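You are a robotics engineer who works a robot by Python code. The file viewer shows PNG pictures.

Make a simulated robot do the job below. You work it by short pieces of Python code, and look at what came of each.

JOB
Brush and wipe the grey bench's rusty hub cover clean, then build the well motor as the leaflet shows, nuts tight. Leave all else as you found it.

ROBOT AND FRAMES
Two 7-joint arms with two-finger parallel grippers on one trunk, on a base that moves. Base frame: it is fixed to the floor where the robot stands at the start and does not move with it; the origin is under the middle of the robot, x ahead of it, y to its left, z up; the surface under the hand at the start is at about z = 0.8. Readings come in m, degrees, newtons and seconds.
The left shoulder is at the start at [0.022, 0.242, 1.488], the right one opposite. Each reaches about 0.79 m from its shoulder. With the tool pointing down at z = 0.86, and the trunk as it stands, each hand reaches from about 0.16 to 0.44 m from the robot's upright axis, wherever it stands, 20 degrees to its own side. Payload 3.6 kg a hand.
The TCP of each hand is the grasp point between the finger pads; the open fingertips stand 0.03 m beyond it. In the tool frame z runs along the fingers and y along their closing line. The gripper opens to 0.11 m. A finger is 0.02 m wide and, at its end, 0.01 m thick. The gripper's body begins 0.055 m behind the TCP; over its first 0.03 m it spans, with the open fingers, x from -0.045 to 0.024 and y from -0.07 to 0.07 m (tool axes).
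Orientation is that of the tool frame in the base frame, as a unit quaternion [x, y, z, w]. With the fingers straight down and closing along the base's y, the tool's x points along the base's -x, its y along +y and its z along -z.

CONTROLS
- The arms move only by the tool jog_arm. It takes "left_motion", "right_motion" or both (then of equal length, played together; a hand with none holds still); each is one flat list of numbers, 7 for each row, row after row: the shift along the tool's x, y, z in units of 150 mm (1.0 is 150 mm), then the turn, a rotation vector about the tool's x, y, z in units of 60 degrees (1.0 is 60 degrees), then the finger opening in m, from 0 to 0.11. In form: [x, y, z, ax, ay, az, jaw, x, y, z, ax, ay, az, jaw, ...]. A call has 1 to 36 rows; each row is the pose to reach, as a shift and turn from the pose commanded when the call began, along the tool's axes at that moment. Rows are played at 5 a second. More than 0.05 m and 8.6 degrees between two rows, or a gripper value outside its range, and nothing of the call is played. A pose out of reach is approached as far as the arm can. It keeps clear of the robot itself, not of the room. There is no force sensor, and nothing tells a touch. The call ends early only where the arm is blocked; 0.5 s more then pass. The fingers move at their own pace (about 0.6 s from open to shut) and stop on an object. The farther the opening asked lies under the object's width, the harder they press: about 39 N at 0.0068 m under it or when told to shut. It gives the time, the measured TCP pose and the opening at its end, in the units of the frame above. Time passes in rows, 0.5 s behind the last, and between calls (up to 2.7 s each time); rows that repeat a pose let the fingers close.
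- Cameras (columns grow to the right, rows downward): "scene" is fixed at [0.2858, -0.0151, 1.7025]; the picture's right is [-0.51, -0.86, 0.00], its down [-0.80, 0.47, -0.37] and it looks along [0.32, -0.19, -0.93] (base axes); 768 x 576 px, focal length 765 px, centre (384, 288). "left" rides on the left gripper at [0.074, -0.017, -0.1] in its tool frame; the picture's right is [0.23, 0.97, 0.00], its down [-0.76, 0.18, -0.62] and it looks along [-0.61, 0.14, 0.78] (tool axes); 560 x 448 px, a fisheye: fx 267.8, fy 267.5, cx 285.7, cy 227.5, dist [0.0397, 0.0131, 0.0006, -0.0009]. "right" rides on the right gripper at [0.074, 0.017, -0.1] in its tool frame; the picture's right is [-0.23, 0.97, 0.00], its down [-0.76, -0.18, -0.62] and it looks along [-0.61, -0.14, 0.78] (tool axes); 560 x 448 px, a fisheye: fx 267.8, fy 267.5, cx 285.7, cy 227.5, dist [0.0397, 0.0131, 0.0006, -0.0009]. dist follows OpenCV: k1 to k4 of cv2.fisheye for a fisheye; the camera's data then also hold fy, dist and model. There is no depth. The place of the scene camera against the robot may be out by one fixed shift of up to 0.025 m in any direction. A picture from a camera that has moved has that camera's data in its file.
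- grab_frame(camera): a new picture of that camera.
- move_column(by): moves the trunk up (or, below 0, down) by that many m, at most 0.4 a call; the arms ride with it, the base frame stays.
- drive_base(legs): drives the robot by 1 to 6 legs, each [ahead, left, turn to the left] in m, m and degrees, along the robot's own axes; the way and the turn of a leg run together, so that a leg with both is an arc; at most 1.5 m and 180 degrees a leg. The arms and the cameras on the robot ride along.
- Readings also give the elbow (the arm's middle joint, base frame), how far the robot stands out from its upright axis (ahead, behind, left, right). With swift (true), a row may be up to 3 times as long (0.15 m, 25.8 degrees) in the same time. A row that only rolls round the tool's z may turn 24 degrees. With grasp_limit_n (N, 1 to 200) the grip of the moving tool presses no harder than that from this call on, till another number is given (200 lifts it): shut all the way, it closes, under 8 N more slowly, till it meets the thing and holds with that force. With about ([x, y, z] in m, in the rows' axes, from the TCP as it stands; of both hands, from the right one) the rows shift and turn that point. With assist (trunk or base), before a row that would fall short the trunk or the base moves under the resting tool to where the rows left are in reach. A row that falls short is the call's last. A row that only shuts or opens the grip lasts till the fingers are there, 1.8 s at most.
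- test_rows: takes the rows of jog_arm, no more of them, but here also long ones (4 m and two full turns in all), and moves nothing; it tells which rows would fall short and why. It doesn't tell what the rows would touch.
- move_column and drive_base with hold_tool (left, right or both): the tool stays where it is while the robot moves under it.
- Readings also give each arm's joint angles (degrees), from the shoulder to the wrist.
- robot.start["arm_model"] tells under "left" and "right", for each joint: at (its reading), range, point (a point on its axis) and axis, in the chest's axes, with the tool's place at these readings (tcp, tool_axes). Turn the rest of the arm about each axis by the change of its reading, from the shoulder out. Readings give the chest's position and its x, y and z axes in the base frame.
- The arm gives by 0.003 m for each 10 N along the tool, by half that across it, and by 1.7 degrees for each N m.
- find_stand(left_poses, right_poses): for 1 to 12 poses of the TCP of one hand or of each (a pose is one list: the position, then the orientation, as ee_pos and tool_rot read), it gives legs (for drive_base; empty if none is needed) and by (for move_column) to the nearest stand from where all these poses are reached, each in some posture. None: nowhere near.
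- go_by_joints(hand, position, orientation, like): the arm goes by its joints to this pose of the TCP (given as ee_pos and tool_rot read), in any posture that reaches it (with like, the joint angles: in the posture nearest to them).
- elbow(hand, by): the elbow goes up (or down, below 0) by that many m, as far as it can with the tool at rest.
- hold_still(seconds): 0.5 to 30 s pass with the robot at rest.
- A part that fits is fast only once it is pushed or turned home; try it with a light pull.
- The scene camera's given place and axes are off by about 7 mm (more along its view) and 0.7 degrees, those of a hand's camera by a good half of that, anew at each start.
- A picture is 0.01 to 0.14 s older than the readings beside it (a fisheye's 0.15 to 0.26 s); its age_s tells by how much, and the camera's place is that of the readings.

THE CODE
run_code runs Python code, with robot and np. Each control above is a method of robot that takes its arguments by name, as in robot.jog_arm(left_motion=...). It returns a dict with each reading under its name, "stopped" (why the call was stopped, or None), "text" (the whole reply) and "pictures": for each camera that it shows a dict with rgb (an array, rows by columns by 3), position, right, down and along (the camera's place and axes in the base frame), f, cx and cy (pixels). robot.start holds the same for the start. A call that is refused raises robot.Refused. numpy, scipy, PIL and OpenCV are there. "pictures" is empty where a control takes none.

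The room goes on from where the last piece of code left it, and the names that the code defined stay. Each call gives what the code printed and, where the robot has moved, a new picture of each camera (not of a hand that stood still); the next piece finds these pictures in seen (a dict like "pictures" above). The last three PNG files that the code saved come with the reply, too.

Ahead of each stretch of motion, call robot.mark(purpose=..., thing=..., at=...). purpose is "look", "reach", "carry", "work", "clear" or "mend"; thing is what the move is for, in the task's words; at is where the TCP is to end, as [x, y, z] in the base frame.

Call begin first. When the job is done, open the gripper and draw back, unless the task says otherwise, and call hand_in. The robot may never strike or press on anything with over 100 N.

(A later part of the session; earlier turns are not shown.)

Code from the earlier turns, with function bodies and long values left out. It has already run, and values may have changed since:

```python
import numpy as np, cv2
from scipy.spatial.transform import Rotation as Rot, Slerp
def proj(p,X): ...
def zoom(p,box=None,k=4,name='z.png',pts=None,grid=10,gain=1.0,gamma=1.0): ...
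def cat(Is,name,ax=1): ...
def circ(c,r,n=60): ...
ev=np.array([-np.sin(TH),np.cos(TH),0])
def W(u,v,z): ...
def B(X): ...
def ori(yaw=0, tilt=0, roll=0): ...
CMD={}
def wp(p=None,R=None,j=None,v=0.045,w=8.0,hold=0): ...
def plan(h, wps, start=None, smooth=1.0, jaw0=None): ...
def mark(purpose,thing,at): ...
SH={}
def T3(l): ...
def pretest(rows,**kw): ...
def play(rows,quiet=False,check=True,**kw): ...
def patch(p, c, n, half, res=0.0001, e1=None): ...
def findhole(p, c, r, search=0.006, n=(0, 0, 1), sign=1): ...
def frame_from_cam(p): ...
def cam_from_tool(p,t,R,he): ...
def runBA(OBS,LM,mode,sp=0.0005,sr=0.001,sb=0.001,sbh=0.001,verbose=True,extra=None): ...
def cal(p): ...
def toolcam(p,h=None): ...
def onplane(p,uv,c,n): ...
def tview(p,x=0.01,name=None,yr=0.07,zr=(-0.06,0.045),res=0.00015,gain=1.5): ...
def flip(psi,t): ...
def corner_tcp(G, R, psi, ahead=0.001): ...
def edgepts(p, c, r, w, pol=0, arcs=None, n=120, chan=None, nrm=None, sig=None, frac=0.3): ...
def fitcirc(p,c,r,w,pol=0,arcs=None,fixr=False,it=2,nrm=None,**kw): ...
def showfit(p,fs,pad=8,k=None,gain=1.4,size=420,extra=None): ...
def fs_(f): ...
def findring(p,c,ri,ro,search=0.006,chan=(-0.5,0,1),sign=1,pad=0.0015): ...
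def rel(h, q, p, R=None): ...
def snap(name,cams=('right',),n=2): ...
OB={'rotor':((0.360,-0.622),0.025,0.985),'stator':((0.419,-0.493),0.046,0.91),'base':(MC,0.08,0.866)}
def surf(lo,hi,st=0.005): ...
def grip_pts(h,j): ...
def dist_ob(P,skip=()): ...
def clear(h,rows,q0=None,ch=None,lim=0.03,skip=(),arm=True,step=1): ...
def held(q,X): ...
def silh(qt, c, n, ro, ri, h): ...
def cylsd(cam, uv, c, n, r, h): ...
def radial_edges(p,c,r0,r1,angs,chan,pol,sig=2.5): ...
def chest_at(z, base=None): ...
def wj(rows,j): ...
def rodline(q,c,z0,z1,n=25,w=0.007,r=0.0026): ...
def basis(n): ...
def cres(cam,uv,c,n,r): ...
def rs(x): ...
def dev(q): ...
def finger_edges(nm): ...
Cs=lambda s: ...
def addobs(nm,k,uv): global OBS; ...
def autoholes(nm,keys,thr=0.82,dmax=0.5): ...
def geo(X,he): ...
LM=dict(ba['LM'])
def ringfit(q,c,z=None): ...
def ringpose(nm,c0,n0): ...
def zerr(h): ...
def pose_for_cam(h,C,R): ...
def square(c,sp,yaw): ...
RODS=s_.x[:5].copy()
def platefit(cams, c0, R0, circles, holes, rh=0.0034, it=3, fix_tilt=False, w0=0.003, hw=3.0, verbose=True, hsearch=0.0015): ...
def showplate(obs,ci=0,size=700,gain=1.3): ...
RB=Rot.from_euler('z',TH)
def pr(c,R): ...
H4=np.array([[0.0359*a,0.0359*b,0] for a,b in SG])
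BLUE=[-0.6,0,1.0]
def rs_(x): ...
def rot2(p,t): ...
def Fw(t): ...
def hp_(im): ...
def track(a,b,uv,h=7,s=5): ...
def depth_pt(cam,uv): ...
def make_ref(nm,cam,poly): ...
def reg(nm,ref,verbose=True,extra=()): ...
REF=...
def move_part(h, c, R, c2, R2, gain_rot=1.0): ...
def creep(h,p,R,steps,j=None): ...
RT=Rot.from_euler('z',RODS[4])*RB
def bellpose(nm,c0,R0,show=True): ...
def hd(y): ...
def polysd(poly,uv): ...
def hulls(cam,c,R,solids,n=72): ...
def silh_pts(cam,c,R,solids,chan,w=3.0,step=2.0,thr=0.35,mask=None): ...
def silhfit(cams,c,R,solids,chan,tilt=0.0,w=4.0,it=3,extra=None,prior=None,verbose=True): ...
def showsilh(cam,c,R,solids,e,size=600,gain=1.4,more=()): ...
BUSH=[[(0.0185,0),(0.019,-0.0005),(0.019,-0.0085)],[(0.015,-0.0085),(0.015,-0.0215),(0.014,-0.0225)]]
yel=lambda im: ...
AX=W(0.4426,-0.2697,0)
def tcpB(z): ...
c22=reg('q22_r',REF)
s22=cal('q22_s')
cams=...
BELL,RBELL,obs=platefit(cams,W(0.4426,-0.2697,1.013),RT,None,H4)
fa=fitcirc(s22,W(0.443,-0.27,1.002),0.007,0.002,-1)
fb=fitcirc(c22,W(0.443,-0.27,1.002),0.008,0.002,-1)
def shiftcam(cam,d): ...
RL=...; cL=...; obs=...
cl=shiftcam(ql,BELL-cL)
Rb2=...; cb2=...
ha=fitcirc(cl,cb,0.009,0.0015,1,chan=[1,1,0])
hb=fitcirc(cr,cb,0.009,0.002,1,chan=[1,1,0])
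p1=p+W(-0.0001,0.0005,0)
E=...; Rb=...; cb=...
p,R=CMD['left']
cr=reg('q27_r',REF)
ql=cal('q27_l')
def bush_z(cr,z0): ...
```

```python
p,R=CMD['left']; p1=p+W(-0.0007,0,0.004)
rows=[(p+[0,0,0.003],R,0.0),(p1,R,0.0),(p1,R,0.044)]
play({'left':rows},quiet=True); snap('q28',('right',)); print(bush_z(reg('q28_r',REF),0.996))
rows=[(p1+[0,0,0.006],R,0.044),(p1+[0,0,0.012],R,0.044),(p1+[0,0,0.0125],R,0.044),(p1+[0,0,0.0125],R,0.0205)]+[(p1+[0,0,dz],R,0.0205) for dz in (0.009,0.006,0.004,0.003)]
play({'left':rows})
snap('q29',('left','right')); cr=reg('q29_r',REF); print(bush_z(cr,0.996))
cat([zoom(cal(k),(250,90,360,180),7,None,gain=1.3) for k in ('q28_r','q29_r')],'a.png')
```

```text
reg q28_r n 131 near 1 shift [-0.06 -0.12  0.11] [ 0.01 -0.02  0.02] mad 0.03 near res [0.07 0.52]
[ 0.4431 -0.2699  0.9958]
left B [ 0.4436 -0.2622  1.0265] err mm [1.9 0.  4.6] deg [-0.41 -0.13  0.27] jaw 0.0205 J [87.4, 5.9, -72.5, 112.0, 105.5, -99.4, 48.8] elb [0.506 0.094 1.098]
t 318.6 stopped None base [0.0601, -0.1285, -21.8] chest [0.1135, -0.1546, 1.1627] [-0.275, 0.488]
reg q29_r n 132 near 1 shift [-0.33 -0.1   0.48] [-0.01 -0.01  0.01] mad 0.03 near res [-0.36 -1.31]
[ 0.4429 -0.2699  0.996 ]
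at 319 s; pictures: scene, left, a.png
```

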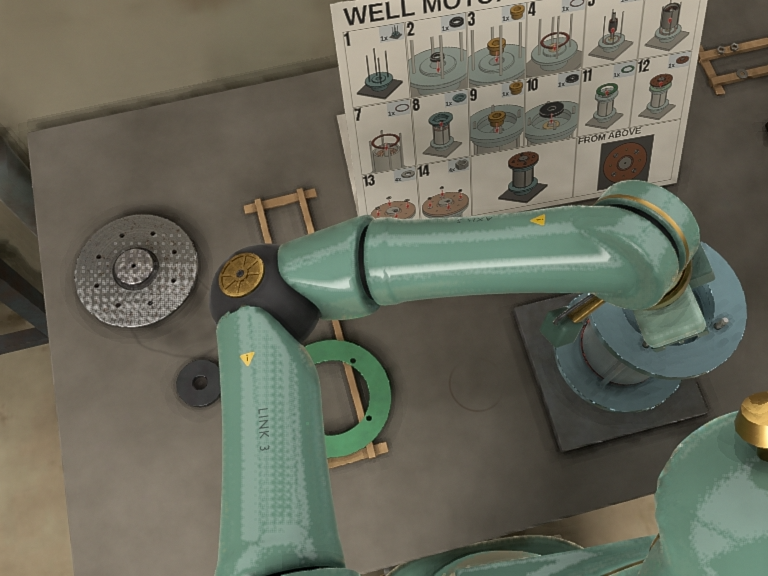

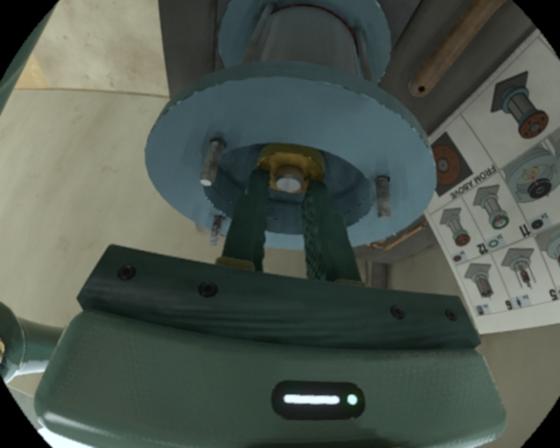

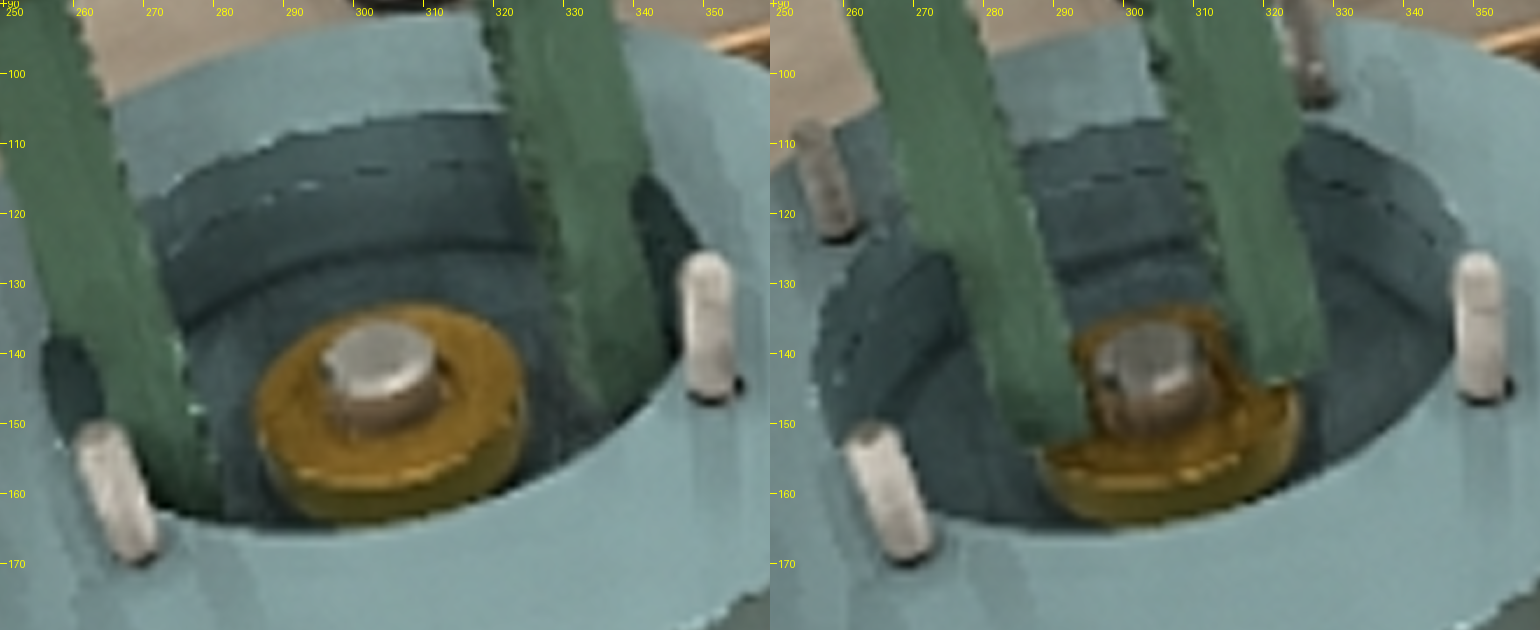

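```python
qs=cal('q22_s')
f=fitcirc(qs,W(0.537,0.207,0.804),0.028,0.003,1); f2=fitcirc(qs,W(0.537,0.207,0.806),0.008,0.002,0); print(fs_(f),fs_(f2)); dD=B(f['c'])
p,R=CMD['left']; hov=W(dD[0],dD[1],0.852)
rows=plan('left',[wp(np.r_[p[:2],1.085],v=0.03),wp(W(0.48,-0.12,1.08),ori(-90,20),0.03),wp(W(0.53,0.15,0.93),ori(-90,2),0.07),wp(hov+[0,0,0.02],ori(-90),0.072,v=0.03),wp(hov+[0,0,0.004],v=0.014),wp(hov,v=0.004,hold=2)])
clear('left',rows,lim=0.02)
mark('reach','black disc',W(dD[0],dD[1],0.832))
play({'left':rows})
snap('q30',('left','right','scene'))
ql=cal('q30_l'); print(dev(ql))
zoom(ql,(215,95,365,230),6,'a.png',gain=1.8,pts=[proj(ql,circ(W(dD[0],dD[1],0.806),0.028)),proj(ql,circ(W(dD[0],dD[1],0.80),0.028)),proj(ql,circ(W(dD[0],dD[1],0.806),0.0083))])
```

```text
c [537.05 209.12 804.  ] r 29.49 n 89/96 rms 0.38 c [536.73 208.18 806.  ] r 7.97 n 86/86 rms 0.45
rows 20 ikerr 0.0002 q [ 57.  72. -63. 115. 103. -99. -12.] elbow [0.32 0.4  1.09] [(3.5, 'fing', 'shaft', 0), (18.1, 'fing', 'rod2', 0), (18.1, 'fing', 'stator', 0), (18.4, 'fing', 'rod0', 0)]
left B [0.5383 0.2093 0.8508] err mm [ 1.2  0.2 -1.2] deg [ 0.05  0.25 -0.1 ] jaw 0.0718 J [58.7, 72.2, -64.4, 115.4, 103.9, -99.3, -12.1] elb [0.324 0.4   1.086]
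t 322.7 stopped None base [0.0601, -0.1285, -21.8] chest [0.1161, -0.1539, 1.1601] [-0.275, 0.488]
[ 1.815  -1.1914  0.6604]
at 323 s; pictures: scene, left, a.png
```

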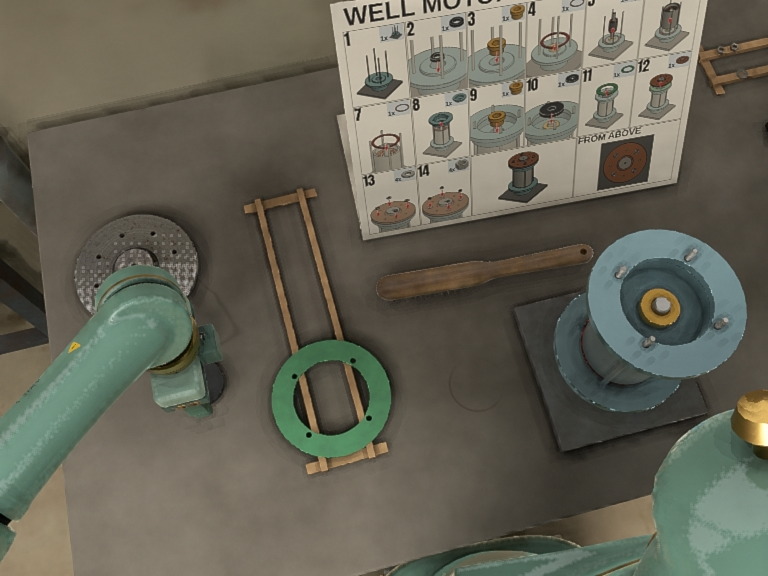

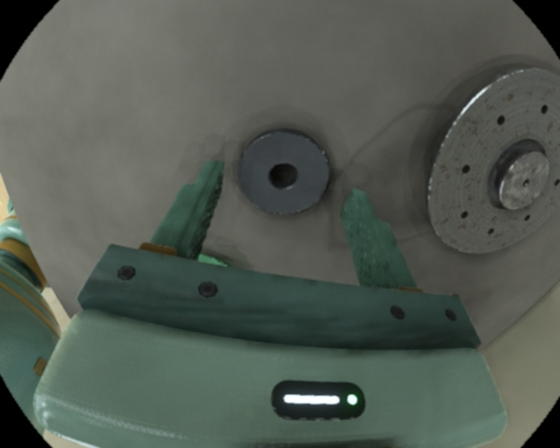

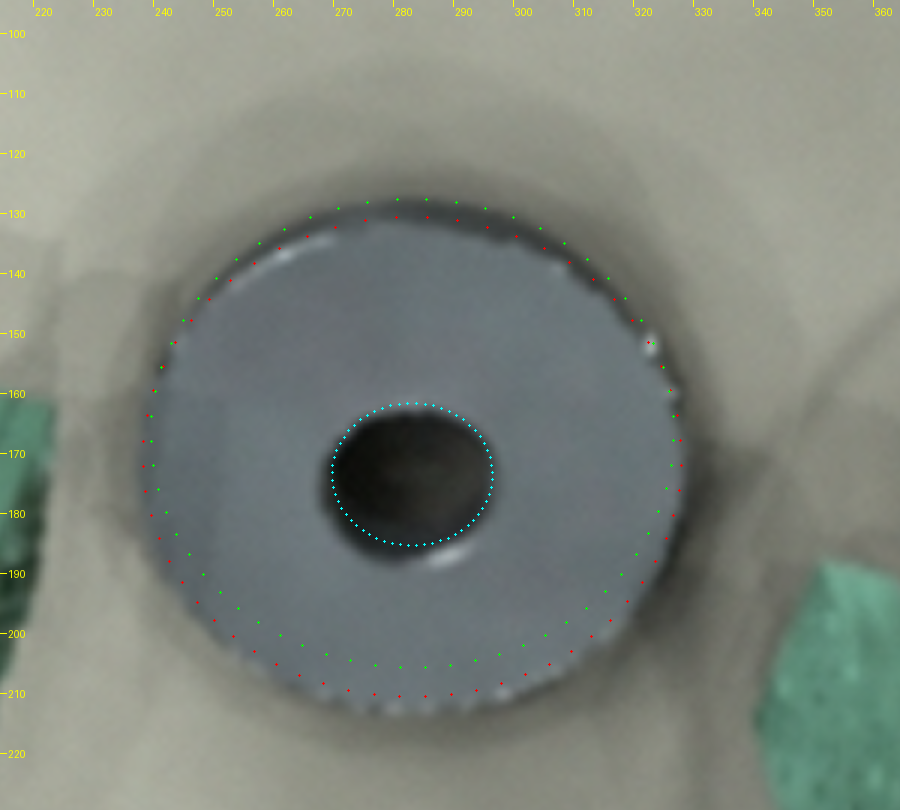

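```python
for z in (0.807,0.8085,0.81):
    f=fitcirc(ql,W(dD[0],dD[1]-0.001,z),0.0088,0.002,1); f2=fitcirc(ql,W(dD[0],dD[1]-0.001,z),0.0278,0.0015,1,arcs=[(-190,10)]); print(fs_(f),fs_(f2))
f=fitcirc(ql,W(dD[0],dD[1]-0.001,0.8085),0.0088,0.002,1); cD=f['c']
gD=np.r_[cD[:2],0.8325]; pc=rel('left',ql,gD); print(B(gD),B(pc))
play({'left':plan('left',[wp(pc+[0,0,0.003],j=0.066,v=0.012),wp(pc,v=0.004,hold=1),wp(j=0.0,hold=1)])})
snap('q31',('left',))
ctD=np.array([0,0,0.024]); RP=ori(-90)
def tcpD(z): return AX+[0,0,z]-RP.apply(ctD)
rows=plan('left',[wp(pc+[0,0,0.02],v=0.015),wp(W(0.53,0.14,0.94)),wp(W(0.48,-0.10,1.085)),wp(tcpD(1.066)+0.03*ev),wp(tcpD(1.05),v=0.022),wp(tcpD(1.023),v=0.018),wp(tcpD(1.019),v=0.004,hold=2)])
clear('left',wj(rows,0.056),lim=0.03); print(pretest({'left':rows}))
for p,R,j in rows:
    b=B(p+R.apply(ctD)); d=min(np.hypot(*(b[:2]-OB['rod%d'%i][0])) for i in range(4))
    if d<0.08: print(b.round(3),round(d,3))
tc=toolcam('q31_l'); f=fitcirc(tc,ctD,0.0088,0.002,1); f2=fitcirc(tc,ctD,0.0278,0.002,1); print(f['c']*1000,f['r'],f2['c']*1000,f2['r']); showfit(tc,[f,f2],size=700,gain=1.8).save('a.png')
```

```text
c [536.71 208.16 807.  ] r 8.77 n 94/120 rms 0.27 c [536.3  208.84 807.  ] r 27.90 n 26/34 rms 0.14
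c [536.53 208.9  808.5 ] r 8.68 n 89/120 rms 0.24 c [538.26 208.93 808.5 ] r 29.38 n 32/36 rms 0.22
c [536.36 209.68 810.  ] r 8.58 n 90/120 rms 0.24 c [537.51 208.7  810.  ] r 28.62 n 30/43 rms 0.22
[0.5365 0.2089 0.8325] [0.5347 0.2101 0.8318]
left B [0.5352 0.2111 0.8309] err mm [ 0.5  1.  -0.9] deg [-0.25  0.05  0.06] jaw 0.0547 J [56.1, 71.6, -65.0, 114.3, 100.1, -95.7, -13.8] elb [0.32  0.397 1.081]
t 324.9 stopped None base [0.0601, -0.1285, -21.8] chest [0.1164, -0.154, 1.1601] [-0.275, 0.488]
rows 20 ikerr 0.0002 q [ 106.   -9.  -81.   89.  137. -121.   57.] elbow [0.49 0.01 1.19] [(9.1, 'fing', 'table', 0), (22.7, 'fing', 'rod0', 16), (22.7, 'fing', 'rod2', 16), (22.9, 'fing', 'shaft', 18), (23.3, 'fing', 'rod1', 16), (23.3, 'fing', 'rod3', 16), (26.0, 'fing', 'stator', 18)]
(True, 'every row is in reach')
[ 0.457 -0.184  1.064] 0.054
[ 0.447 -0.226  1.065] 0.033
[ 0.443 -0.252  1.059] 0.04
[ 0.443 -0.268  1.048] 0.049
[ 0.443 -0.27   1.031] 0.05
[ 0.443 -0.27   1.021] 0.05
[ 0.443 -0.27   1.019] 0.05
[ 0.443 -0.27   1.019] 0.05
[-0.7692  0.4638 24.    ] 0.009199393937969286 [ 1.0836  0.0194 24.    ] 0.029274480989776454
at 325 s; pictures: scene, left, a.png
```

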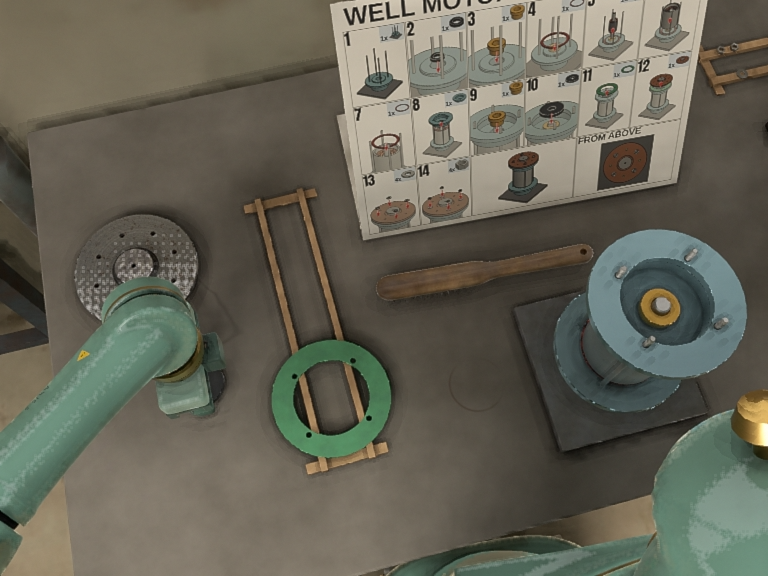

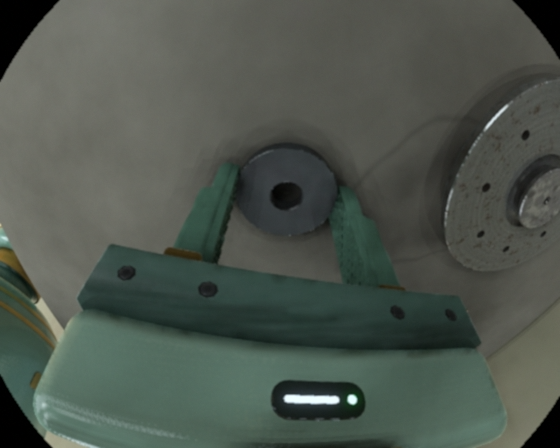

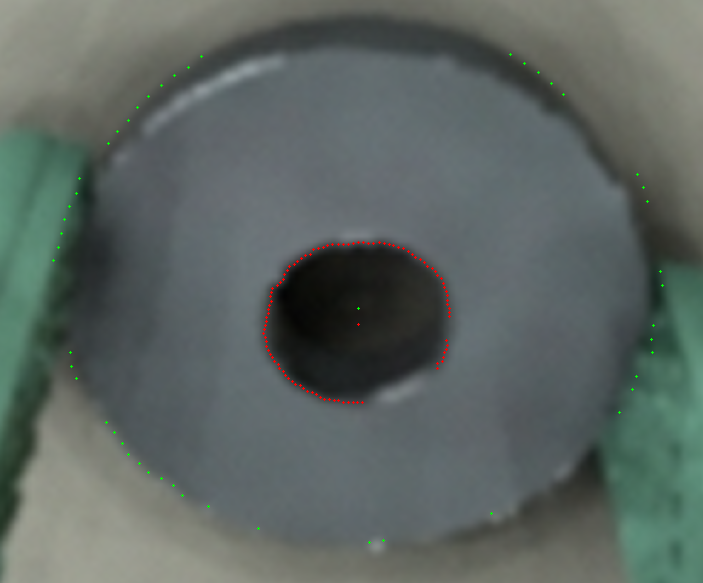

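```python
mark('carry','black disc',W(0.4428,-0.2699,1.028))
play({'left':rows})
snap('q32',('left','right','scene'))
ql=cal('q32_l'); cr=reg('q32_r',REF); print(dev(ql))
def regleft(ql,arcs=None,show=None):
    cL,RL,obs=platefit([(ql,arcs or [(0.0446,1,None,[(40,140)],0),(0.075,-1,BLUE,[(-20,40),(140,200)],0),(0.075,-1,None,[(50,130)],0)],[])],BELL,RT,None,H4,fix_tilt=True); print('left shift',(B(BELL-cL)*1000).round(2))
    if show: showplate(obs,0,800,1.6).save(show)
    return shiftcam(ql,BELL-cL)
cl=regleft(ql,show='b.png')
t,R=ql['tool']; cd=t+R.apply([-0.0005,0.0003,0.0235])+cl['position']-ql['position']; print(B(cd))
ha=fitcirc(cl,cd,0.009,0.002,1); hb=fitcirc(cr,cd,0.009,0.002,1); print(fs_(ha),fs_(hb),T3([(cl,ha['cuv']),(cr,hb['cuv'])]))
cat([zoom(cl,(225,125,350,250),6,None,gain=1.8,pts=[ha['uv'],proj(cl,circ(cd,0.028))]),zoom(cr,(255,90,355,180),8,None,gain=1.5,pts=[hb['uv'],proj(cr,circ(cd,0.028))])],'a.png')
```

```text
left B [ 0.4436 -0.2701  1.0422] err mm [ 1.  -0.4 -0.8] deg [-0.09  0.07  0.06] jaw 0.0547 J [106.4, -9.1, -82.1, 89.2, 136.9, -119.6, 55.7] elb [0.492 0.011 1.194]
t 328.9 stopped None base [0.0601, -0.1285, -21.8] chest [0.1148, -0.1558, 1.1592] [-0.275, 0.488]
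reg q32_r n 132 near 1 shift [ 0.3  -0.18  0.29] [ 0.    0.05 -0.  ] mad 0.03 near res [-0.23 -0.22]
[ 2.1179 -2.18    0.0785]
  cam 0 circle 0.0446 n 33 med -0.08 mad 0.26
  cam 0 circle 0.0750 n 33 med -0.09 mad 0.75
  cam 0 circle 0.0750 n 27 med 0.11 mad 0.29
left shift [-1.76 -0.71  1.74]
[ 0.4433 -0.2731  1.0213]
c [ 443.35 -273.16 1021.32] r 9.42 n 98/113 rms 0.11 c [ 444.23 -270.97 1021.32] r 8.91 n 56/63 rms 0.26 (array([ 0.4436, -0.2726,  1.0224]), [[0.8, 0.2], [-0.5, 0.2]])
at 329 s; pictures: scene, left, b.png, a.png
```

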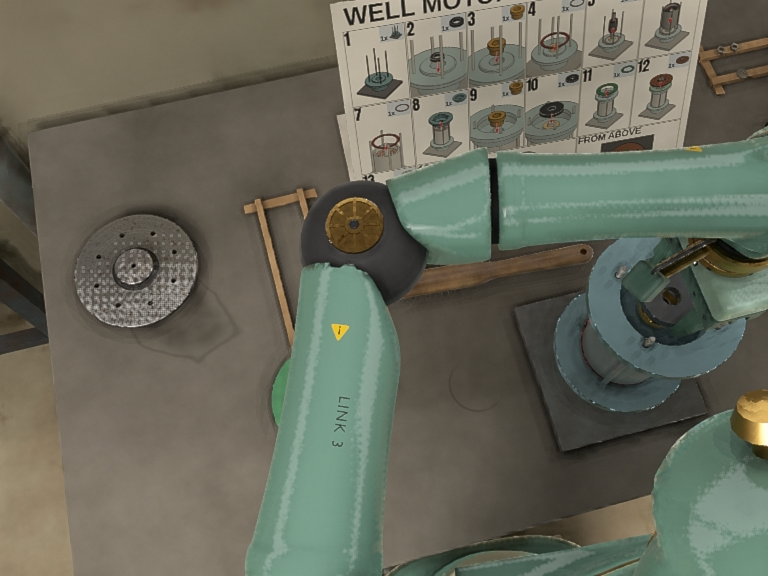

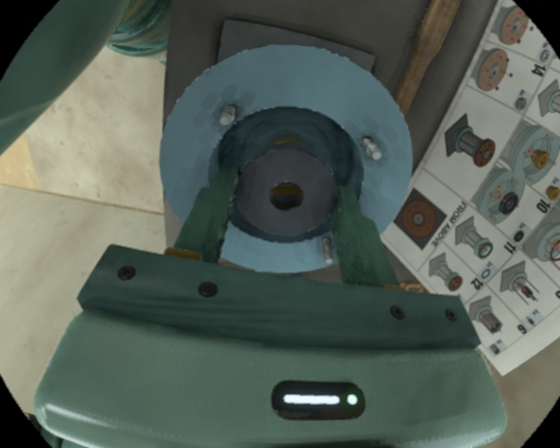

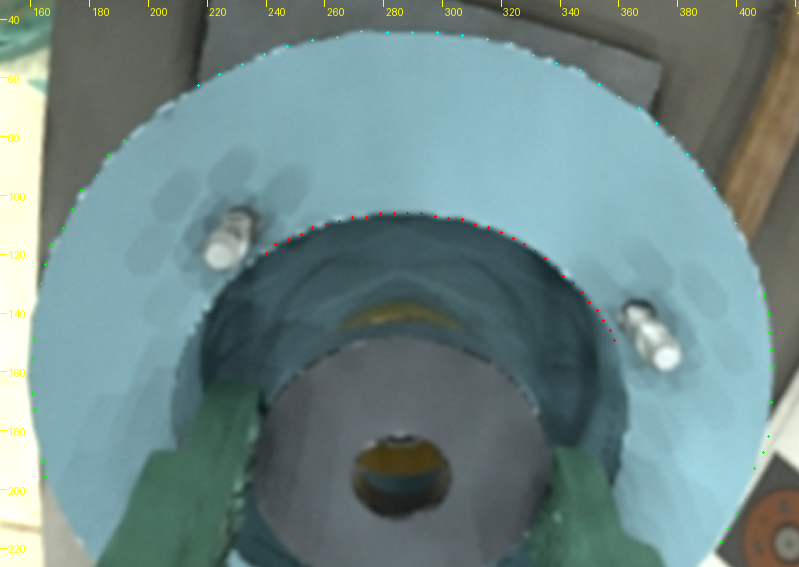

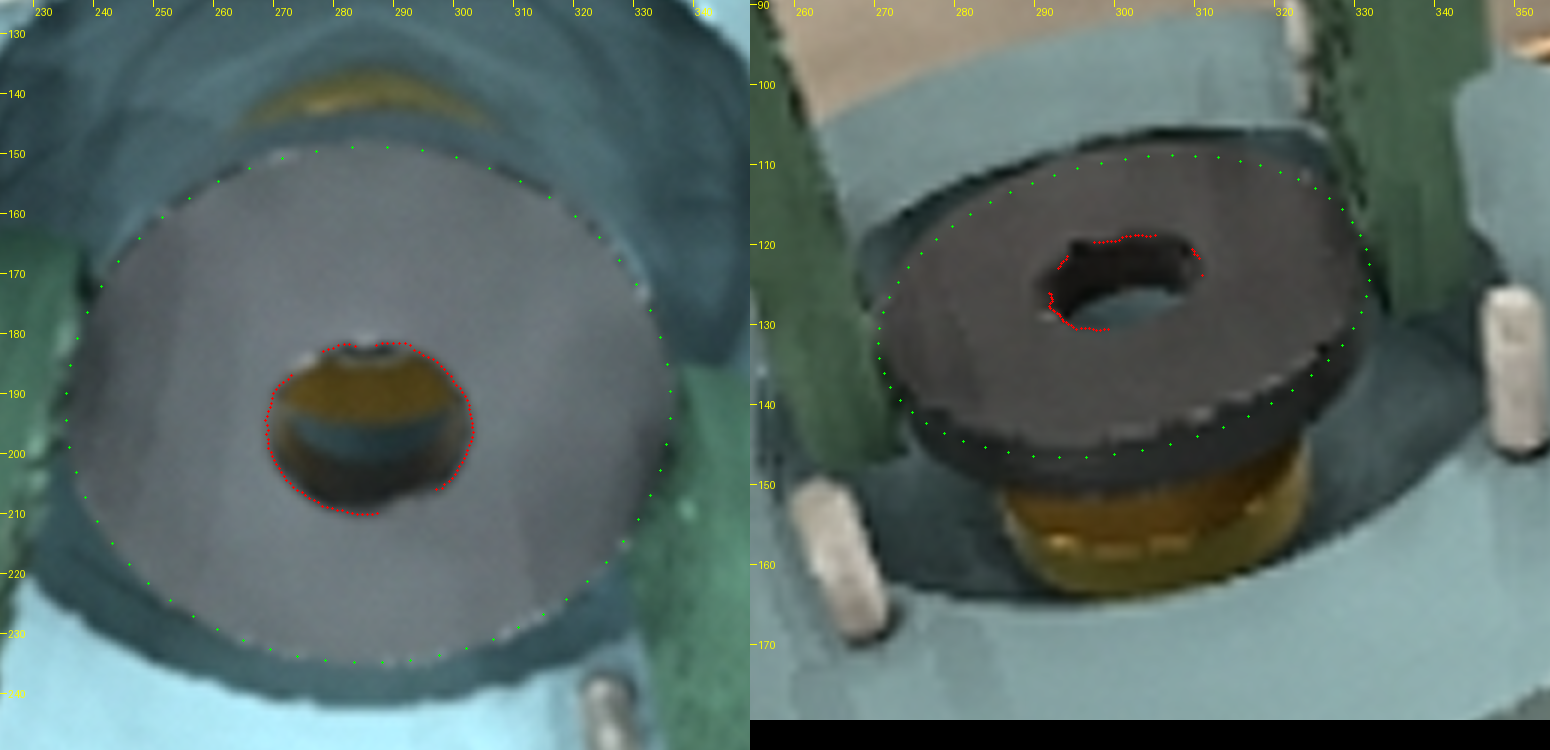

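```python
p,R=CMD['left']; p1=p+W(-0.0005,0.0025,0)
rows=[(p+(p1-p)*0.7-[0,0,0.003],R,0.0)]+[(p1+[0,0,-dz],R,0.0) for dz in (0.007,0.0105,0.0135,0.0165,0.0195,0.022,0.023)]
play({'left':rows})
snap('q33',('left','right'))
cr=reg('q33_r',REF); ql=cal('q33_l'); print(dev(ql))
cat([zoom(ql,(225,125,350,250),6,None,gain=1.8),zoom(cr,(255,90,355,180),8,None,gain=1.5,pts=[proj(cr,circ(W(0.4429,-0.2699,1.0038),0.028))])],'a.png')
```

```text
left B [ 0.4424 -0.2684  1.0252] err mm [ 0.3 -1.2  5.2] deg [-0.18  0.14  0.06] jaw 0.0547 J [104.2, -8.6, -83.2, 90.6, 134.3, -118.2, 55.4] elb [0.49  0.015 1.181]
t 330.8 stopped None base [0.0601, -0.1285, -21.8] chest [0.1142, -0.1539, 1.1597] [-0.275, 0.488]
reg q33_r n 127 near 1 shift [-0.79  0.3   0.46] [-0.03 -0.02 -0.  ] mad 0.03 near res [0.21 0.08]
[ 0.2191 -1.5223  5.862 ]
at 331 s; pictures: scene, left, a.png
```

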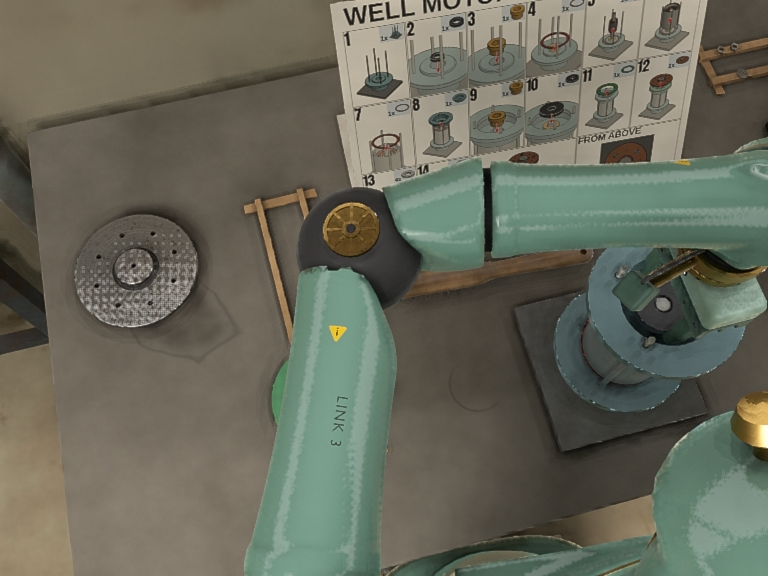

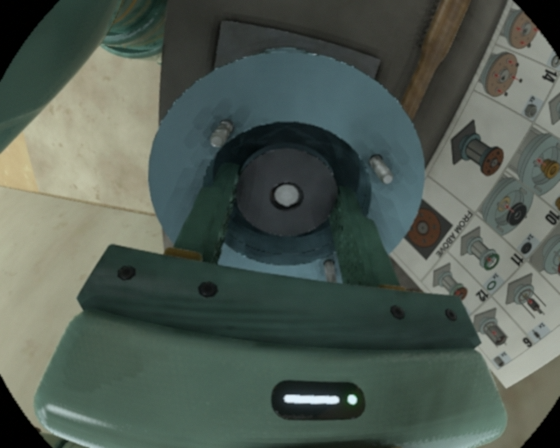

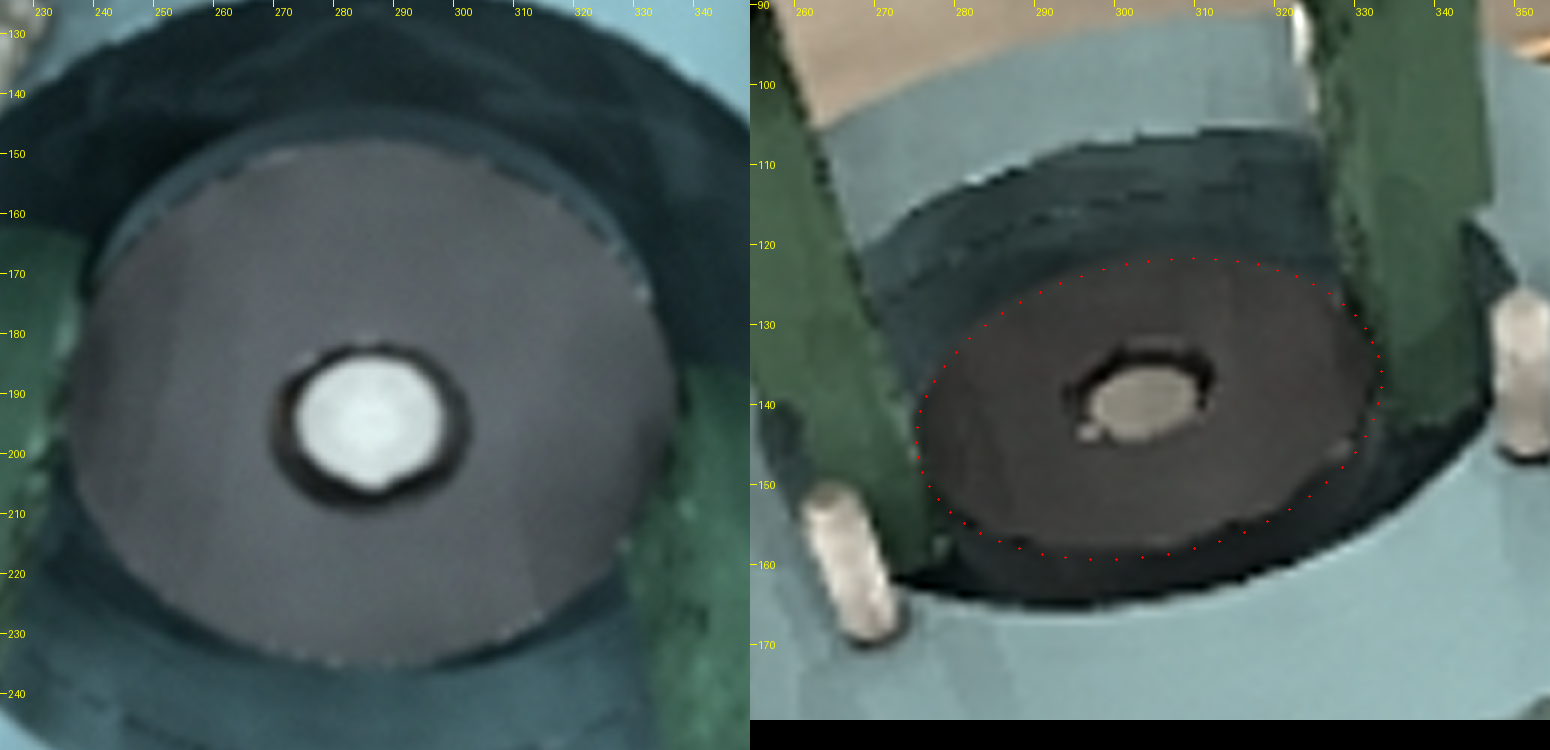

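```python
GRN=[-0.6,1.0,-0.4]
gc=np.mean([LM[k] for k in ('g_fl','g_fr','g_nl','g_nr')],0)
for nm in ('q22_s','q3_l','q2_l'):
    c_=cal(nm); f=fitcirc(c_,gc,0.07,0.004,-1,chan=GRN); f2=fitcirc(c_,gc,0.0445,0.004,1,chan=GRN); f3=fitcirc(c_,gc,0.0445,0.003,1); print(nm,fs_(f),'|',fs_(f2),'|',fs_(f3))
    print([fs_(fitcirc(c_,LM[k],0.0034,0.0015,1,n=40)) for k in ('g_fl','g_fr','g_nl','g_nr')])
cG,RG,obs=platefit([(cal('q22_s'),None,None)],gc,Rot.from_euler('z',np.radians(1))*RB,[(0.070,-1,GRN,None,0),(0.045,1,GRN,None,0)],H4,fix_tilt=True); pr(cG,RG)
showplate(obs).save('a.png')
```

```text
q22_s c [479.96  62.41 810.78] r 70.29 n 120/120 rms 0.21 | c [479.84  62.51 810.78] r 44.60 n 120/120 rms 0.22 | c [479.92  62.46 810.78] r 44.85 n 103/106 rms 0.27
['c [515.    99.14 810.97] r 3.06 n 40/40 rms 0.13', 'c [516.48  27.53 810.91] r 3.25 n 40/40 rms 0.13', 'c [443.19  97.64 810.6 ] r 3.22 n 40/40 rms 0.10', 'c [444.7   25.78 810.65] r 3.20 n 40/40 rms 0.12']
q3_l c [480.06  62.9  810.78] r 69.89 n 91/91 rms 0.21 | c [479.96  63.   810.78] r 44.34 n 120/120 rms 0.19 | c [479.93  63.05 810.78] r 44.47 n 106/110 rms 0.25
['c [514.99  99.24 810.97] r 2.95 n 40/40 rms 0.10', 'c [516.4   27.79 810.91] r 3.17 n 40/40 rms 0.17', 'c [443.63  98.02 810.6 ] r 3.26 n 40/40 rms 0.08', 'c [444.99  26.47 810.65] r 3.13 n 40/40 rms 0.08']
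q2_l c [479.74  63.52 810.78] r 69.95 n 91/91 rms 0.20 | c [479.64  63.56 810.78] r 44.40 n 120/120 rms 0.18 | c [479.61  63.6  810.78] r 44.54 n 109/110 rms 0.25
['c [514.67  99.93 810.97] r 2.96 n 40/40 rms 0.13', 'c [516.05  28.51 810.91] r 3.07 n 40/40 rms 0.19', 'c [443.22  98.61 810.6 ] r 3.25 n 40/40 rms 0.08', 'c [444.64  27.03 810.65] r 3.13 n 40/40 rms 0.10']
  cam 0 circle 0.0700 n 120 med -0.16 mad 0.16
  cam 0 circle 0.0450 n 120 med 0.36 mad 0.36
  cam 0 hole 0 sc 0.96 res [0.03 0.06]
  cam 0 hole 1 sc 0.98 res [ 0.14 -0.08]
  cam 0 hole 2 sc 0.97 res [ 0.03 -0.04]
  cam 0 hole 3 sc 0.96 res [-0.08 -0.04]
c [479.59  62.44 811.91] rot deg [0.  0.  1.2]
at 331 s; pictures: a.png
```

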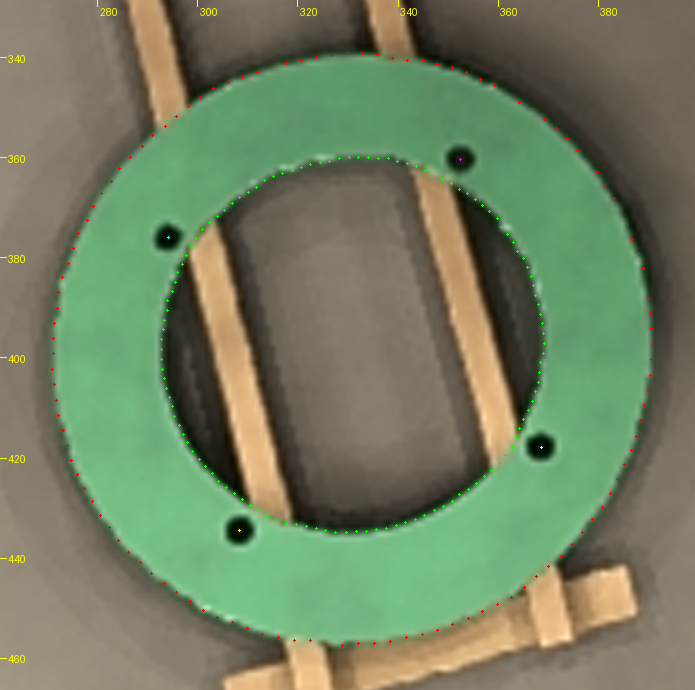

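```python
p,R=CMD['left']; p1=p+[0,0,0.0055]
mark('clear','black disc',np.r_[p[:2],1.08])
play({'left':[(p+[0,0,0.003],R,0.0),(p1,R,0.0),(p1,R,0.0605)]},quiet=True)
g=B(gc); RGt=ori(-88.9); hov=W(g[0],g[1],0.852)
rows=plan('left',[wp(np.r_[p[:2],1.08],v=0.03),wp(W(0.47,-0.13,1.07)),wp(W(0.485,0.03,0.92),RGt),wp(hov+[0,0,0.022],v=0.03),wp(hov+[0,0,0.004],v=0.014),wp(hov,v=0.004,hold=2)])
clear('left',rows,lim=0.02)
mark('reach','gasket',W(g[0],g[1],0.835))
play({'left':rows})
snap('q34',('left','right','scene'))
ql=cal('q34_l'); print(dev(ql))
GC=[(0.0701,-1,GRN,None,0),(0.0447,1,GRN,None,0)]
cG,RG,obs=platefit([(ql,None,None)],gc,RG,GC,H4,fix_tilt=True); pr(cG,RG); print(held(ql,cG)*1000,np.degrees(B((ql['tool'][1]*RGt.inv()).as_rotvec())))
showplate(obs).save('a.png')
cat([zoom(SH['q34_r'],(210,75,400,240),4.5,None,gain=1.3),zoom(SH['q34_s'],(575,220,760,390),4.4,None,gain=1.2)],'b.png')
```

```text
rows 16 ikerr 0.0002 q [  65.   54.  -75.  129.  103. -112.   25.] elbow [0.39 0.34 1.04] [(16.8, 'fing', 'rod0', 2), (16.8, 'fing', 'rod2', 2)]
left B [0.4815 0.0612 0.8497] err mm [ 1.6 -1.3 -2.3] deg [ 0.2   0.28 -0.21] jaw 0.0603 J [64.9, 53.5, -75.5, 128.4, 102.0, -111.8, 25.3] elb [0.395 0.337 1.044]
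t 335.3 stopped None base [0.0601, -0.1285, -21.8] chest [0.1145, -0.1548, 1.1625] [-0.275, 0.488]
[ 0.8587 -2.8731 -1.296 ]
  cam 0 circle 0.0701 n 101 med -0.03 mad 0.17
  cam 0 circle 0.0447 n 94 med -0.02 mad 0.37
  cam 0 hole 0 sc 0.96 res [-0.01 -0.05]
  cam 0 hole 1 sc 0.97 res [-0.01 -0.84]
  cam 0 hole 2 sc 0.97 res [0.12 0.03]
c [479.05  61.86 809.21] rot deg [0.  0.  1.1]
[ 2.1797 -1.5164 41.5061] [ 0.1873  0.1765 -0.1048]
at 335 s; pictures: scene, left, a.png, b.png
```

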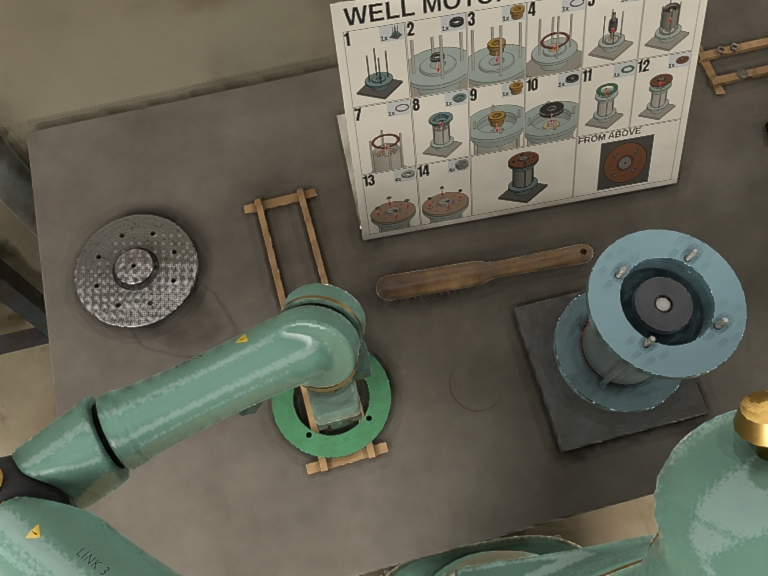

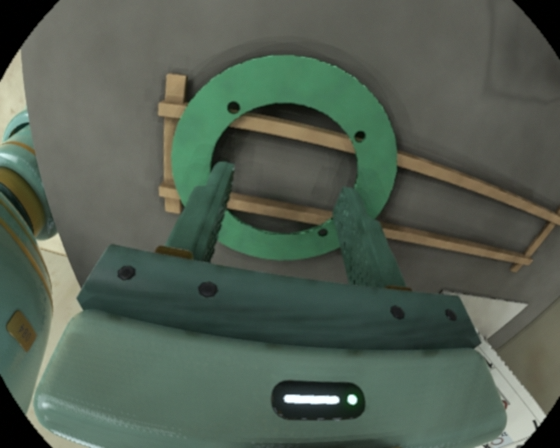

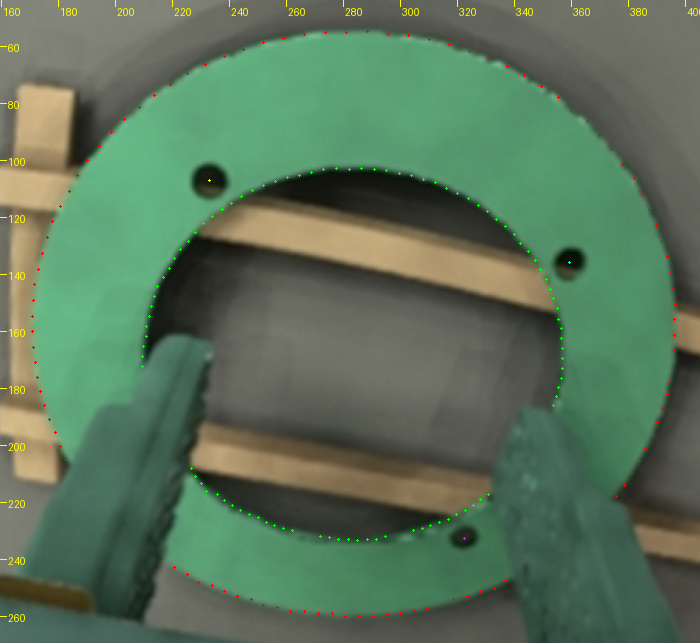

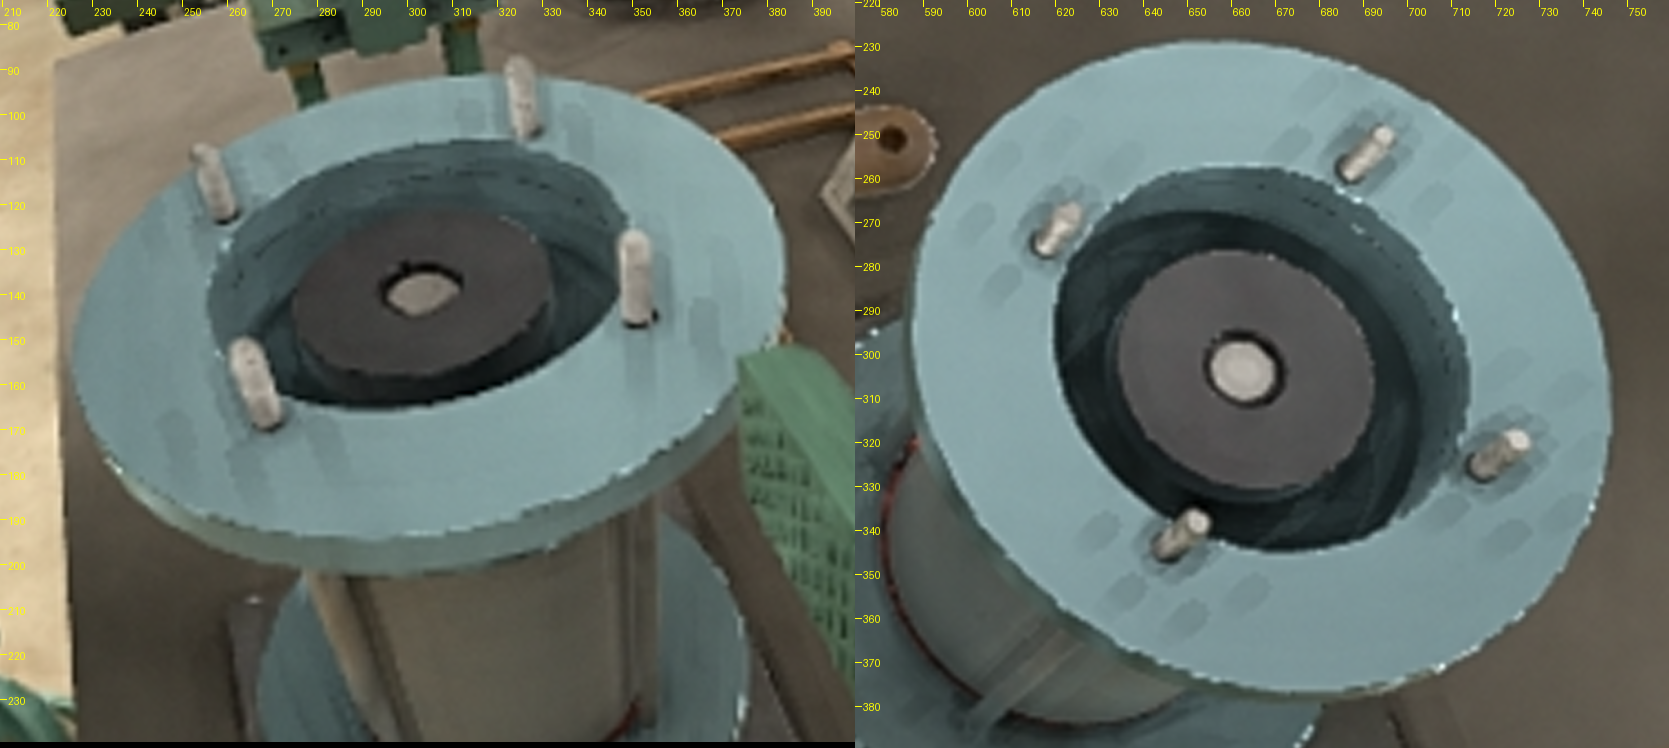

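```python
pc=rel('left',ql,cG+[0,0,0.0247]); R=CMD['left'][1]; p=CMD['left'][0]
rows=[(p+(pc-p)*[1,1,s],R,0.0605) for s in (0.25,0.7,0.95,1.0)]+[(pc,R,0.0716)]
play({'left':rows})
mark('carry','gasket',W(0.4428,-0.2699,1.038))
play({'left':plan('left',[wp(pc+[0,0,0.01],v=0.008),wp(pc+[0,0,0.035],v=0.02)])})
snap('q35',('left',))
ctG0=np.array([0,0,0.0247]); RtG0=R.inv()*RG
ctG,RtG,obs=platefit([(toolcam('q35_l'),None,None)],ctG0,RtG0,GC,H4); print(ctG*1000,np.degrees((RtG0.inv()*RtG).as_rotvec()))
showplate(obs).save('a.png')
```

```text
left B [0.4794 0.0637 0.8329] err mm [ 1.2 -1.  -2.3] deg [ 0.12 -0.23 -0.12] jaw 0.0698 J [62.1, 53.8, -75.6, 127.8, 97.8, -109.5, 23.2] elb [0.389 0.341 1.039]
t 336.6 stopped None base [0.0601, -0.1285, -21.8] chest [0.1144, -0.1548, 1.1625] [-0.275, 0.488]
left B [0.4791 0.0647 0.8685] err mm [ 0.9 -0.1 -1.7] deg [ 0.14 -0.39 -0.12] jaw 0.0698 J [67.5, 54.8, -75.3, 130.7, 105.2, -113.1, 27.0] elb [0.394 0.341 1.055]
t 337.9 stopped None base [0.0601, -0.1285, -21.8] chest [0.1145, -0.1547, 1.1624] [-0.275, 0.488]
  cam 0 circle 0.0701 n 84 med 0.00 mad 0.27
  cam 0 circle 0.0447 n 88 med -0.06 mad 0.35
  cam 0 hole 0 sc 0.95 res [-0.32 -0.06]
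  cam 0 hole 1 sc 0.84 res [-0.31 -1.86]
  cam 0 hole 2 sc 0.78 res [ 1.53 -2.  ]
[-0.6694  0.0679 23.5518] [-0.2112  0.0471 -0.1269]
at 338 s; pictures: scene, left, a.png
```

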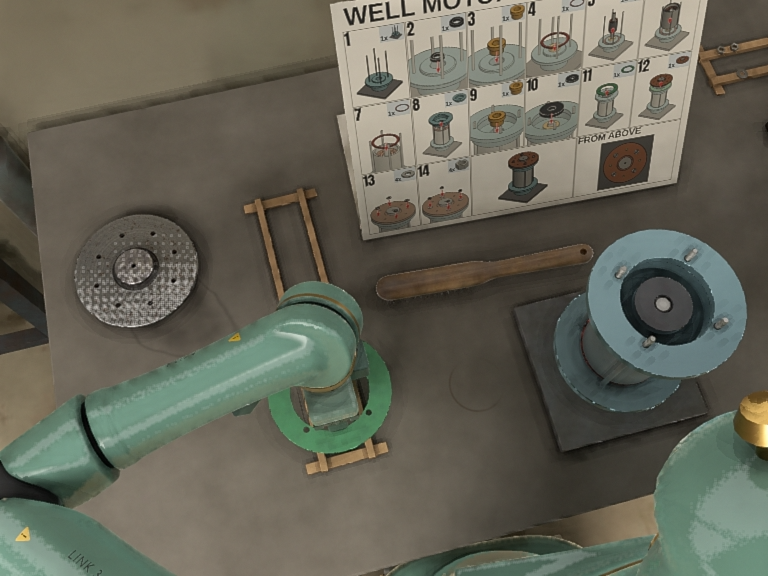

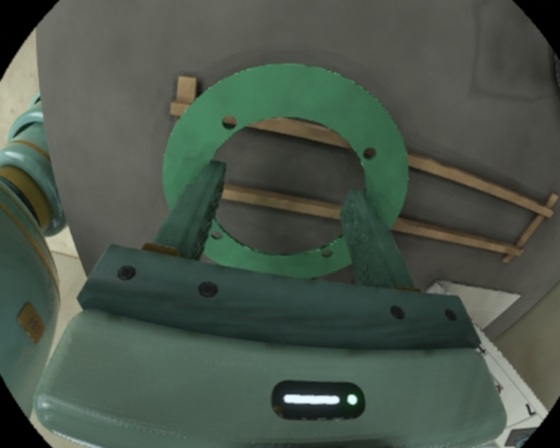

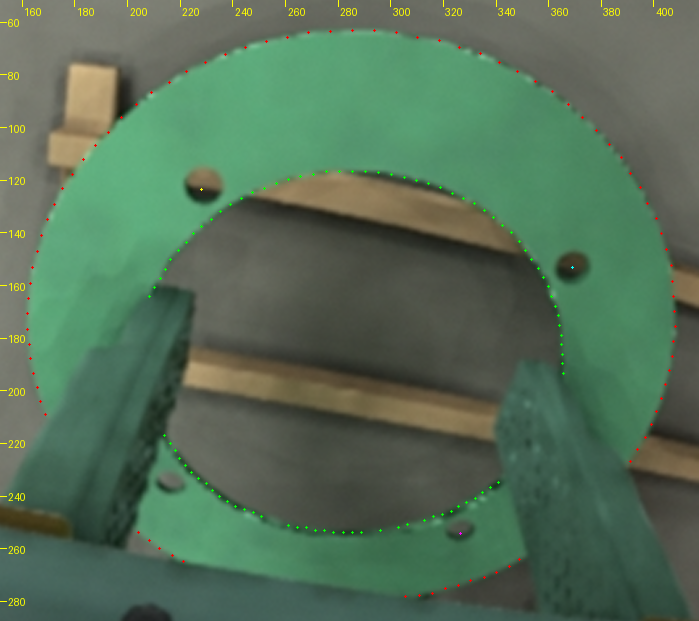

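```python
def mono(cam,chan,off=100,k=1.5): g=cam['rgb'].astype(np.float32)@np.asarray(chan,np.float32)*k+off; return dict(cam,rgb=np.repeat(g[...,None],3,2))
GM=[(0.0701,-1,None,None,0),(0.0447,1,None,None,0)]
ctG,RtG,obs=platefit([(mono(toolcam('q35_l'),GRN),None,None)],ctG0,RtG0,GM,H4); print(ctG*1000,np.degrees((RtG0.inv()*RtG).as_rotvec()))
RP=RT*RtG.inv(); print(np.degrees(B((RP*ori(-90).inv()).as_rotvec())))
RP=Rot.from_euler('z',(RP*ori(-90).inv()).as_rotvec()[2])*ori(-90)
AXc=W(RODS[0]-0.0008,RODS[1]+0.0015,0)
def tcpG(z): return AXc+[0,0,z]-RP.apply(ctG)
rows=plan('left',[wp(W(0.485,0.01,0.96)),wp(W(0.47,-0.10,1.085),RP),wp(tcpG(1.064)+0.025*ev),wp(tcpG(1.055),v=0.02),wp(tcpG(1.043),v=0.012),wp(tcpG(1.040),v=0.003),wp(tcpG(1.0398),v=0.0002)])
for p,R,j in rows:
    b=B(p+R.apply(ctG)); d=np.hypot(b[0]-RODS[0],b[1]-RODS[1])
    if d<0.22: print(b.round(3),round(d,3))
print(pretest({'left':rows}))
```

```text
cam 0 circle 0.0701 n 84 med 0.00 mad 0.33
  cam 0 circle 0.0447 n 90 med -0.02 mad 0.37
  cam 0 hole 0 sc 0.97 res [-0.47  0.28]
  cam 0 hole 1 sc 0.95 res [ 0.09 -0.32]
  cam 0 hole 2 sc 0.98 res [0.16 0.08]
  cam 0 hole 3 sc 0.89 res [ 0.06 -0.43]
[-0.6622  0.     23.5447] [-0.2194 -0.0165  0.0925]
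[0.2194 0.0168 0.0498]
[ 0.473 -0.08   1.038] 0.192
[ 0.468 -0.113  1.06 ] 0.159
[ 0.459 -0.155  1.062] 0.116
[ 0.451 -0.198  1.063] 0.072
[ 0.443 -0.238  1.063] 0.031
[ 0.442 -0.26   1.058] 0.009
[ 0.442 -0.268  1.048] 0.002
[ 0.442 -0.268  1.041] 0.002
[ 0.442 -0.268  1.04 ] 0.002
[ 0.442 -0.268  1.04 ] 0.002
(True, 'every row is in reach')
at 338 s; pictures: scene
```

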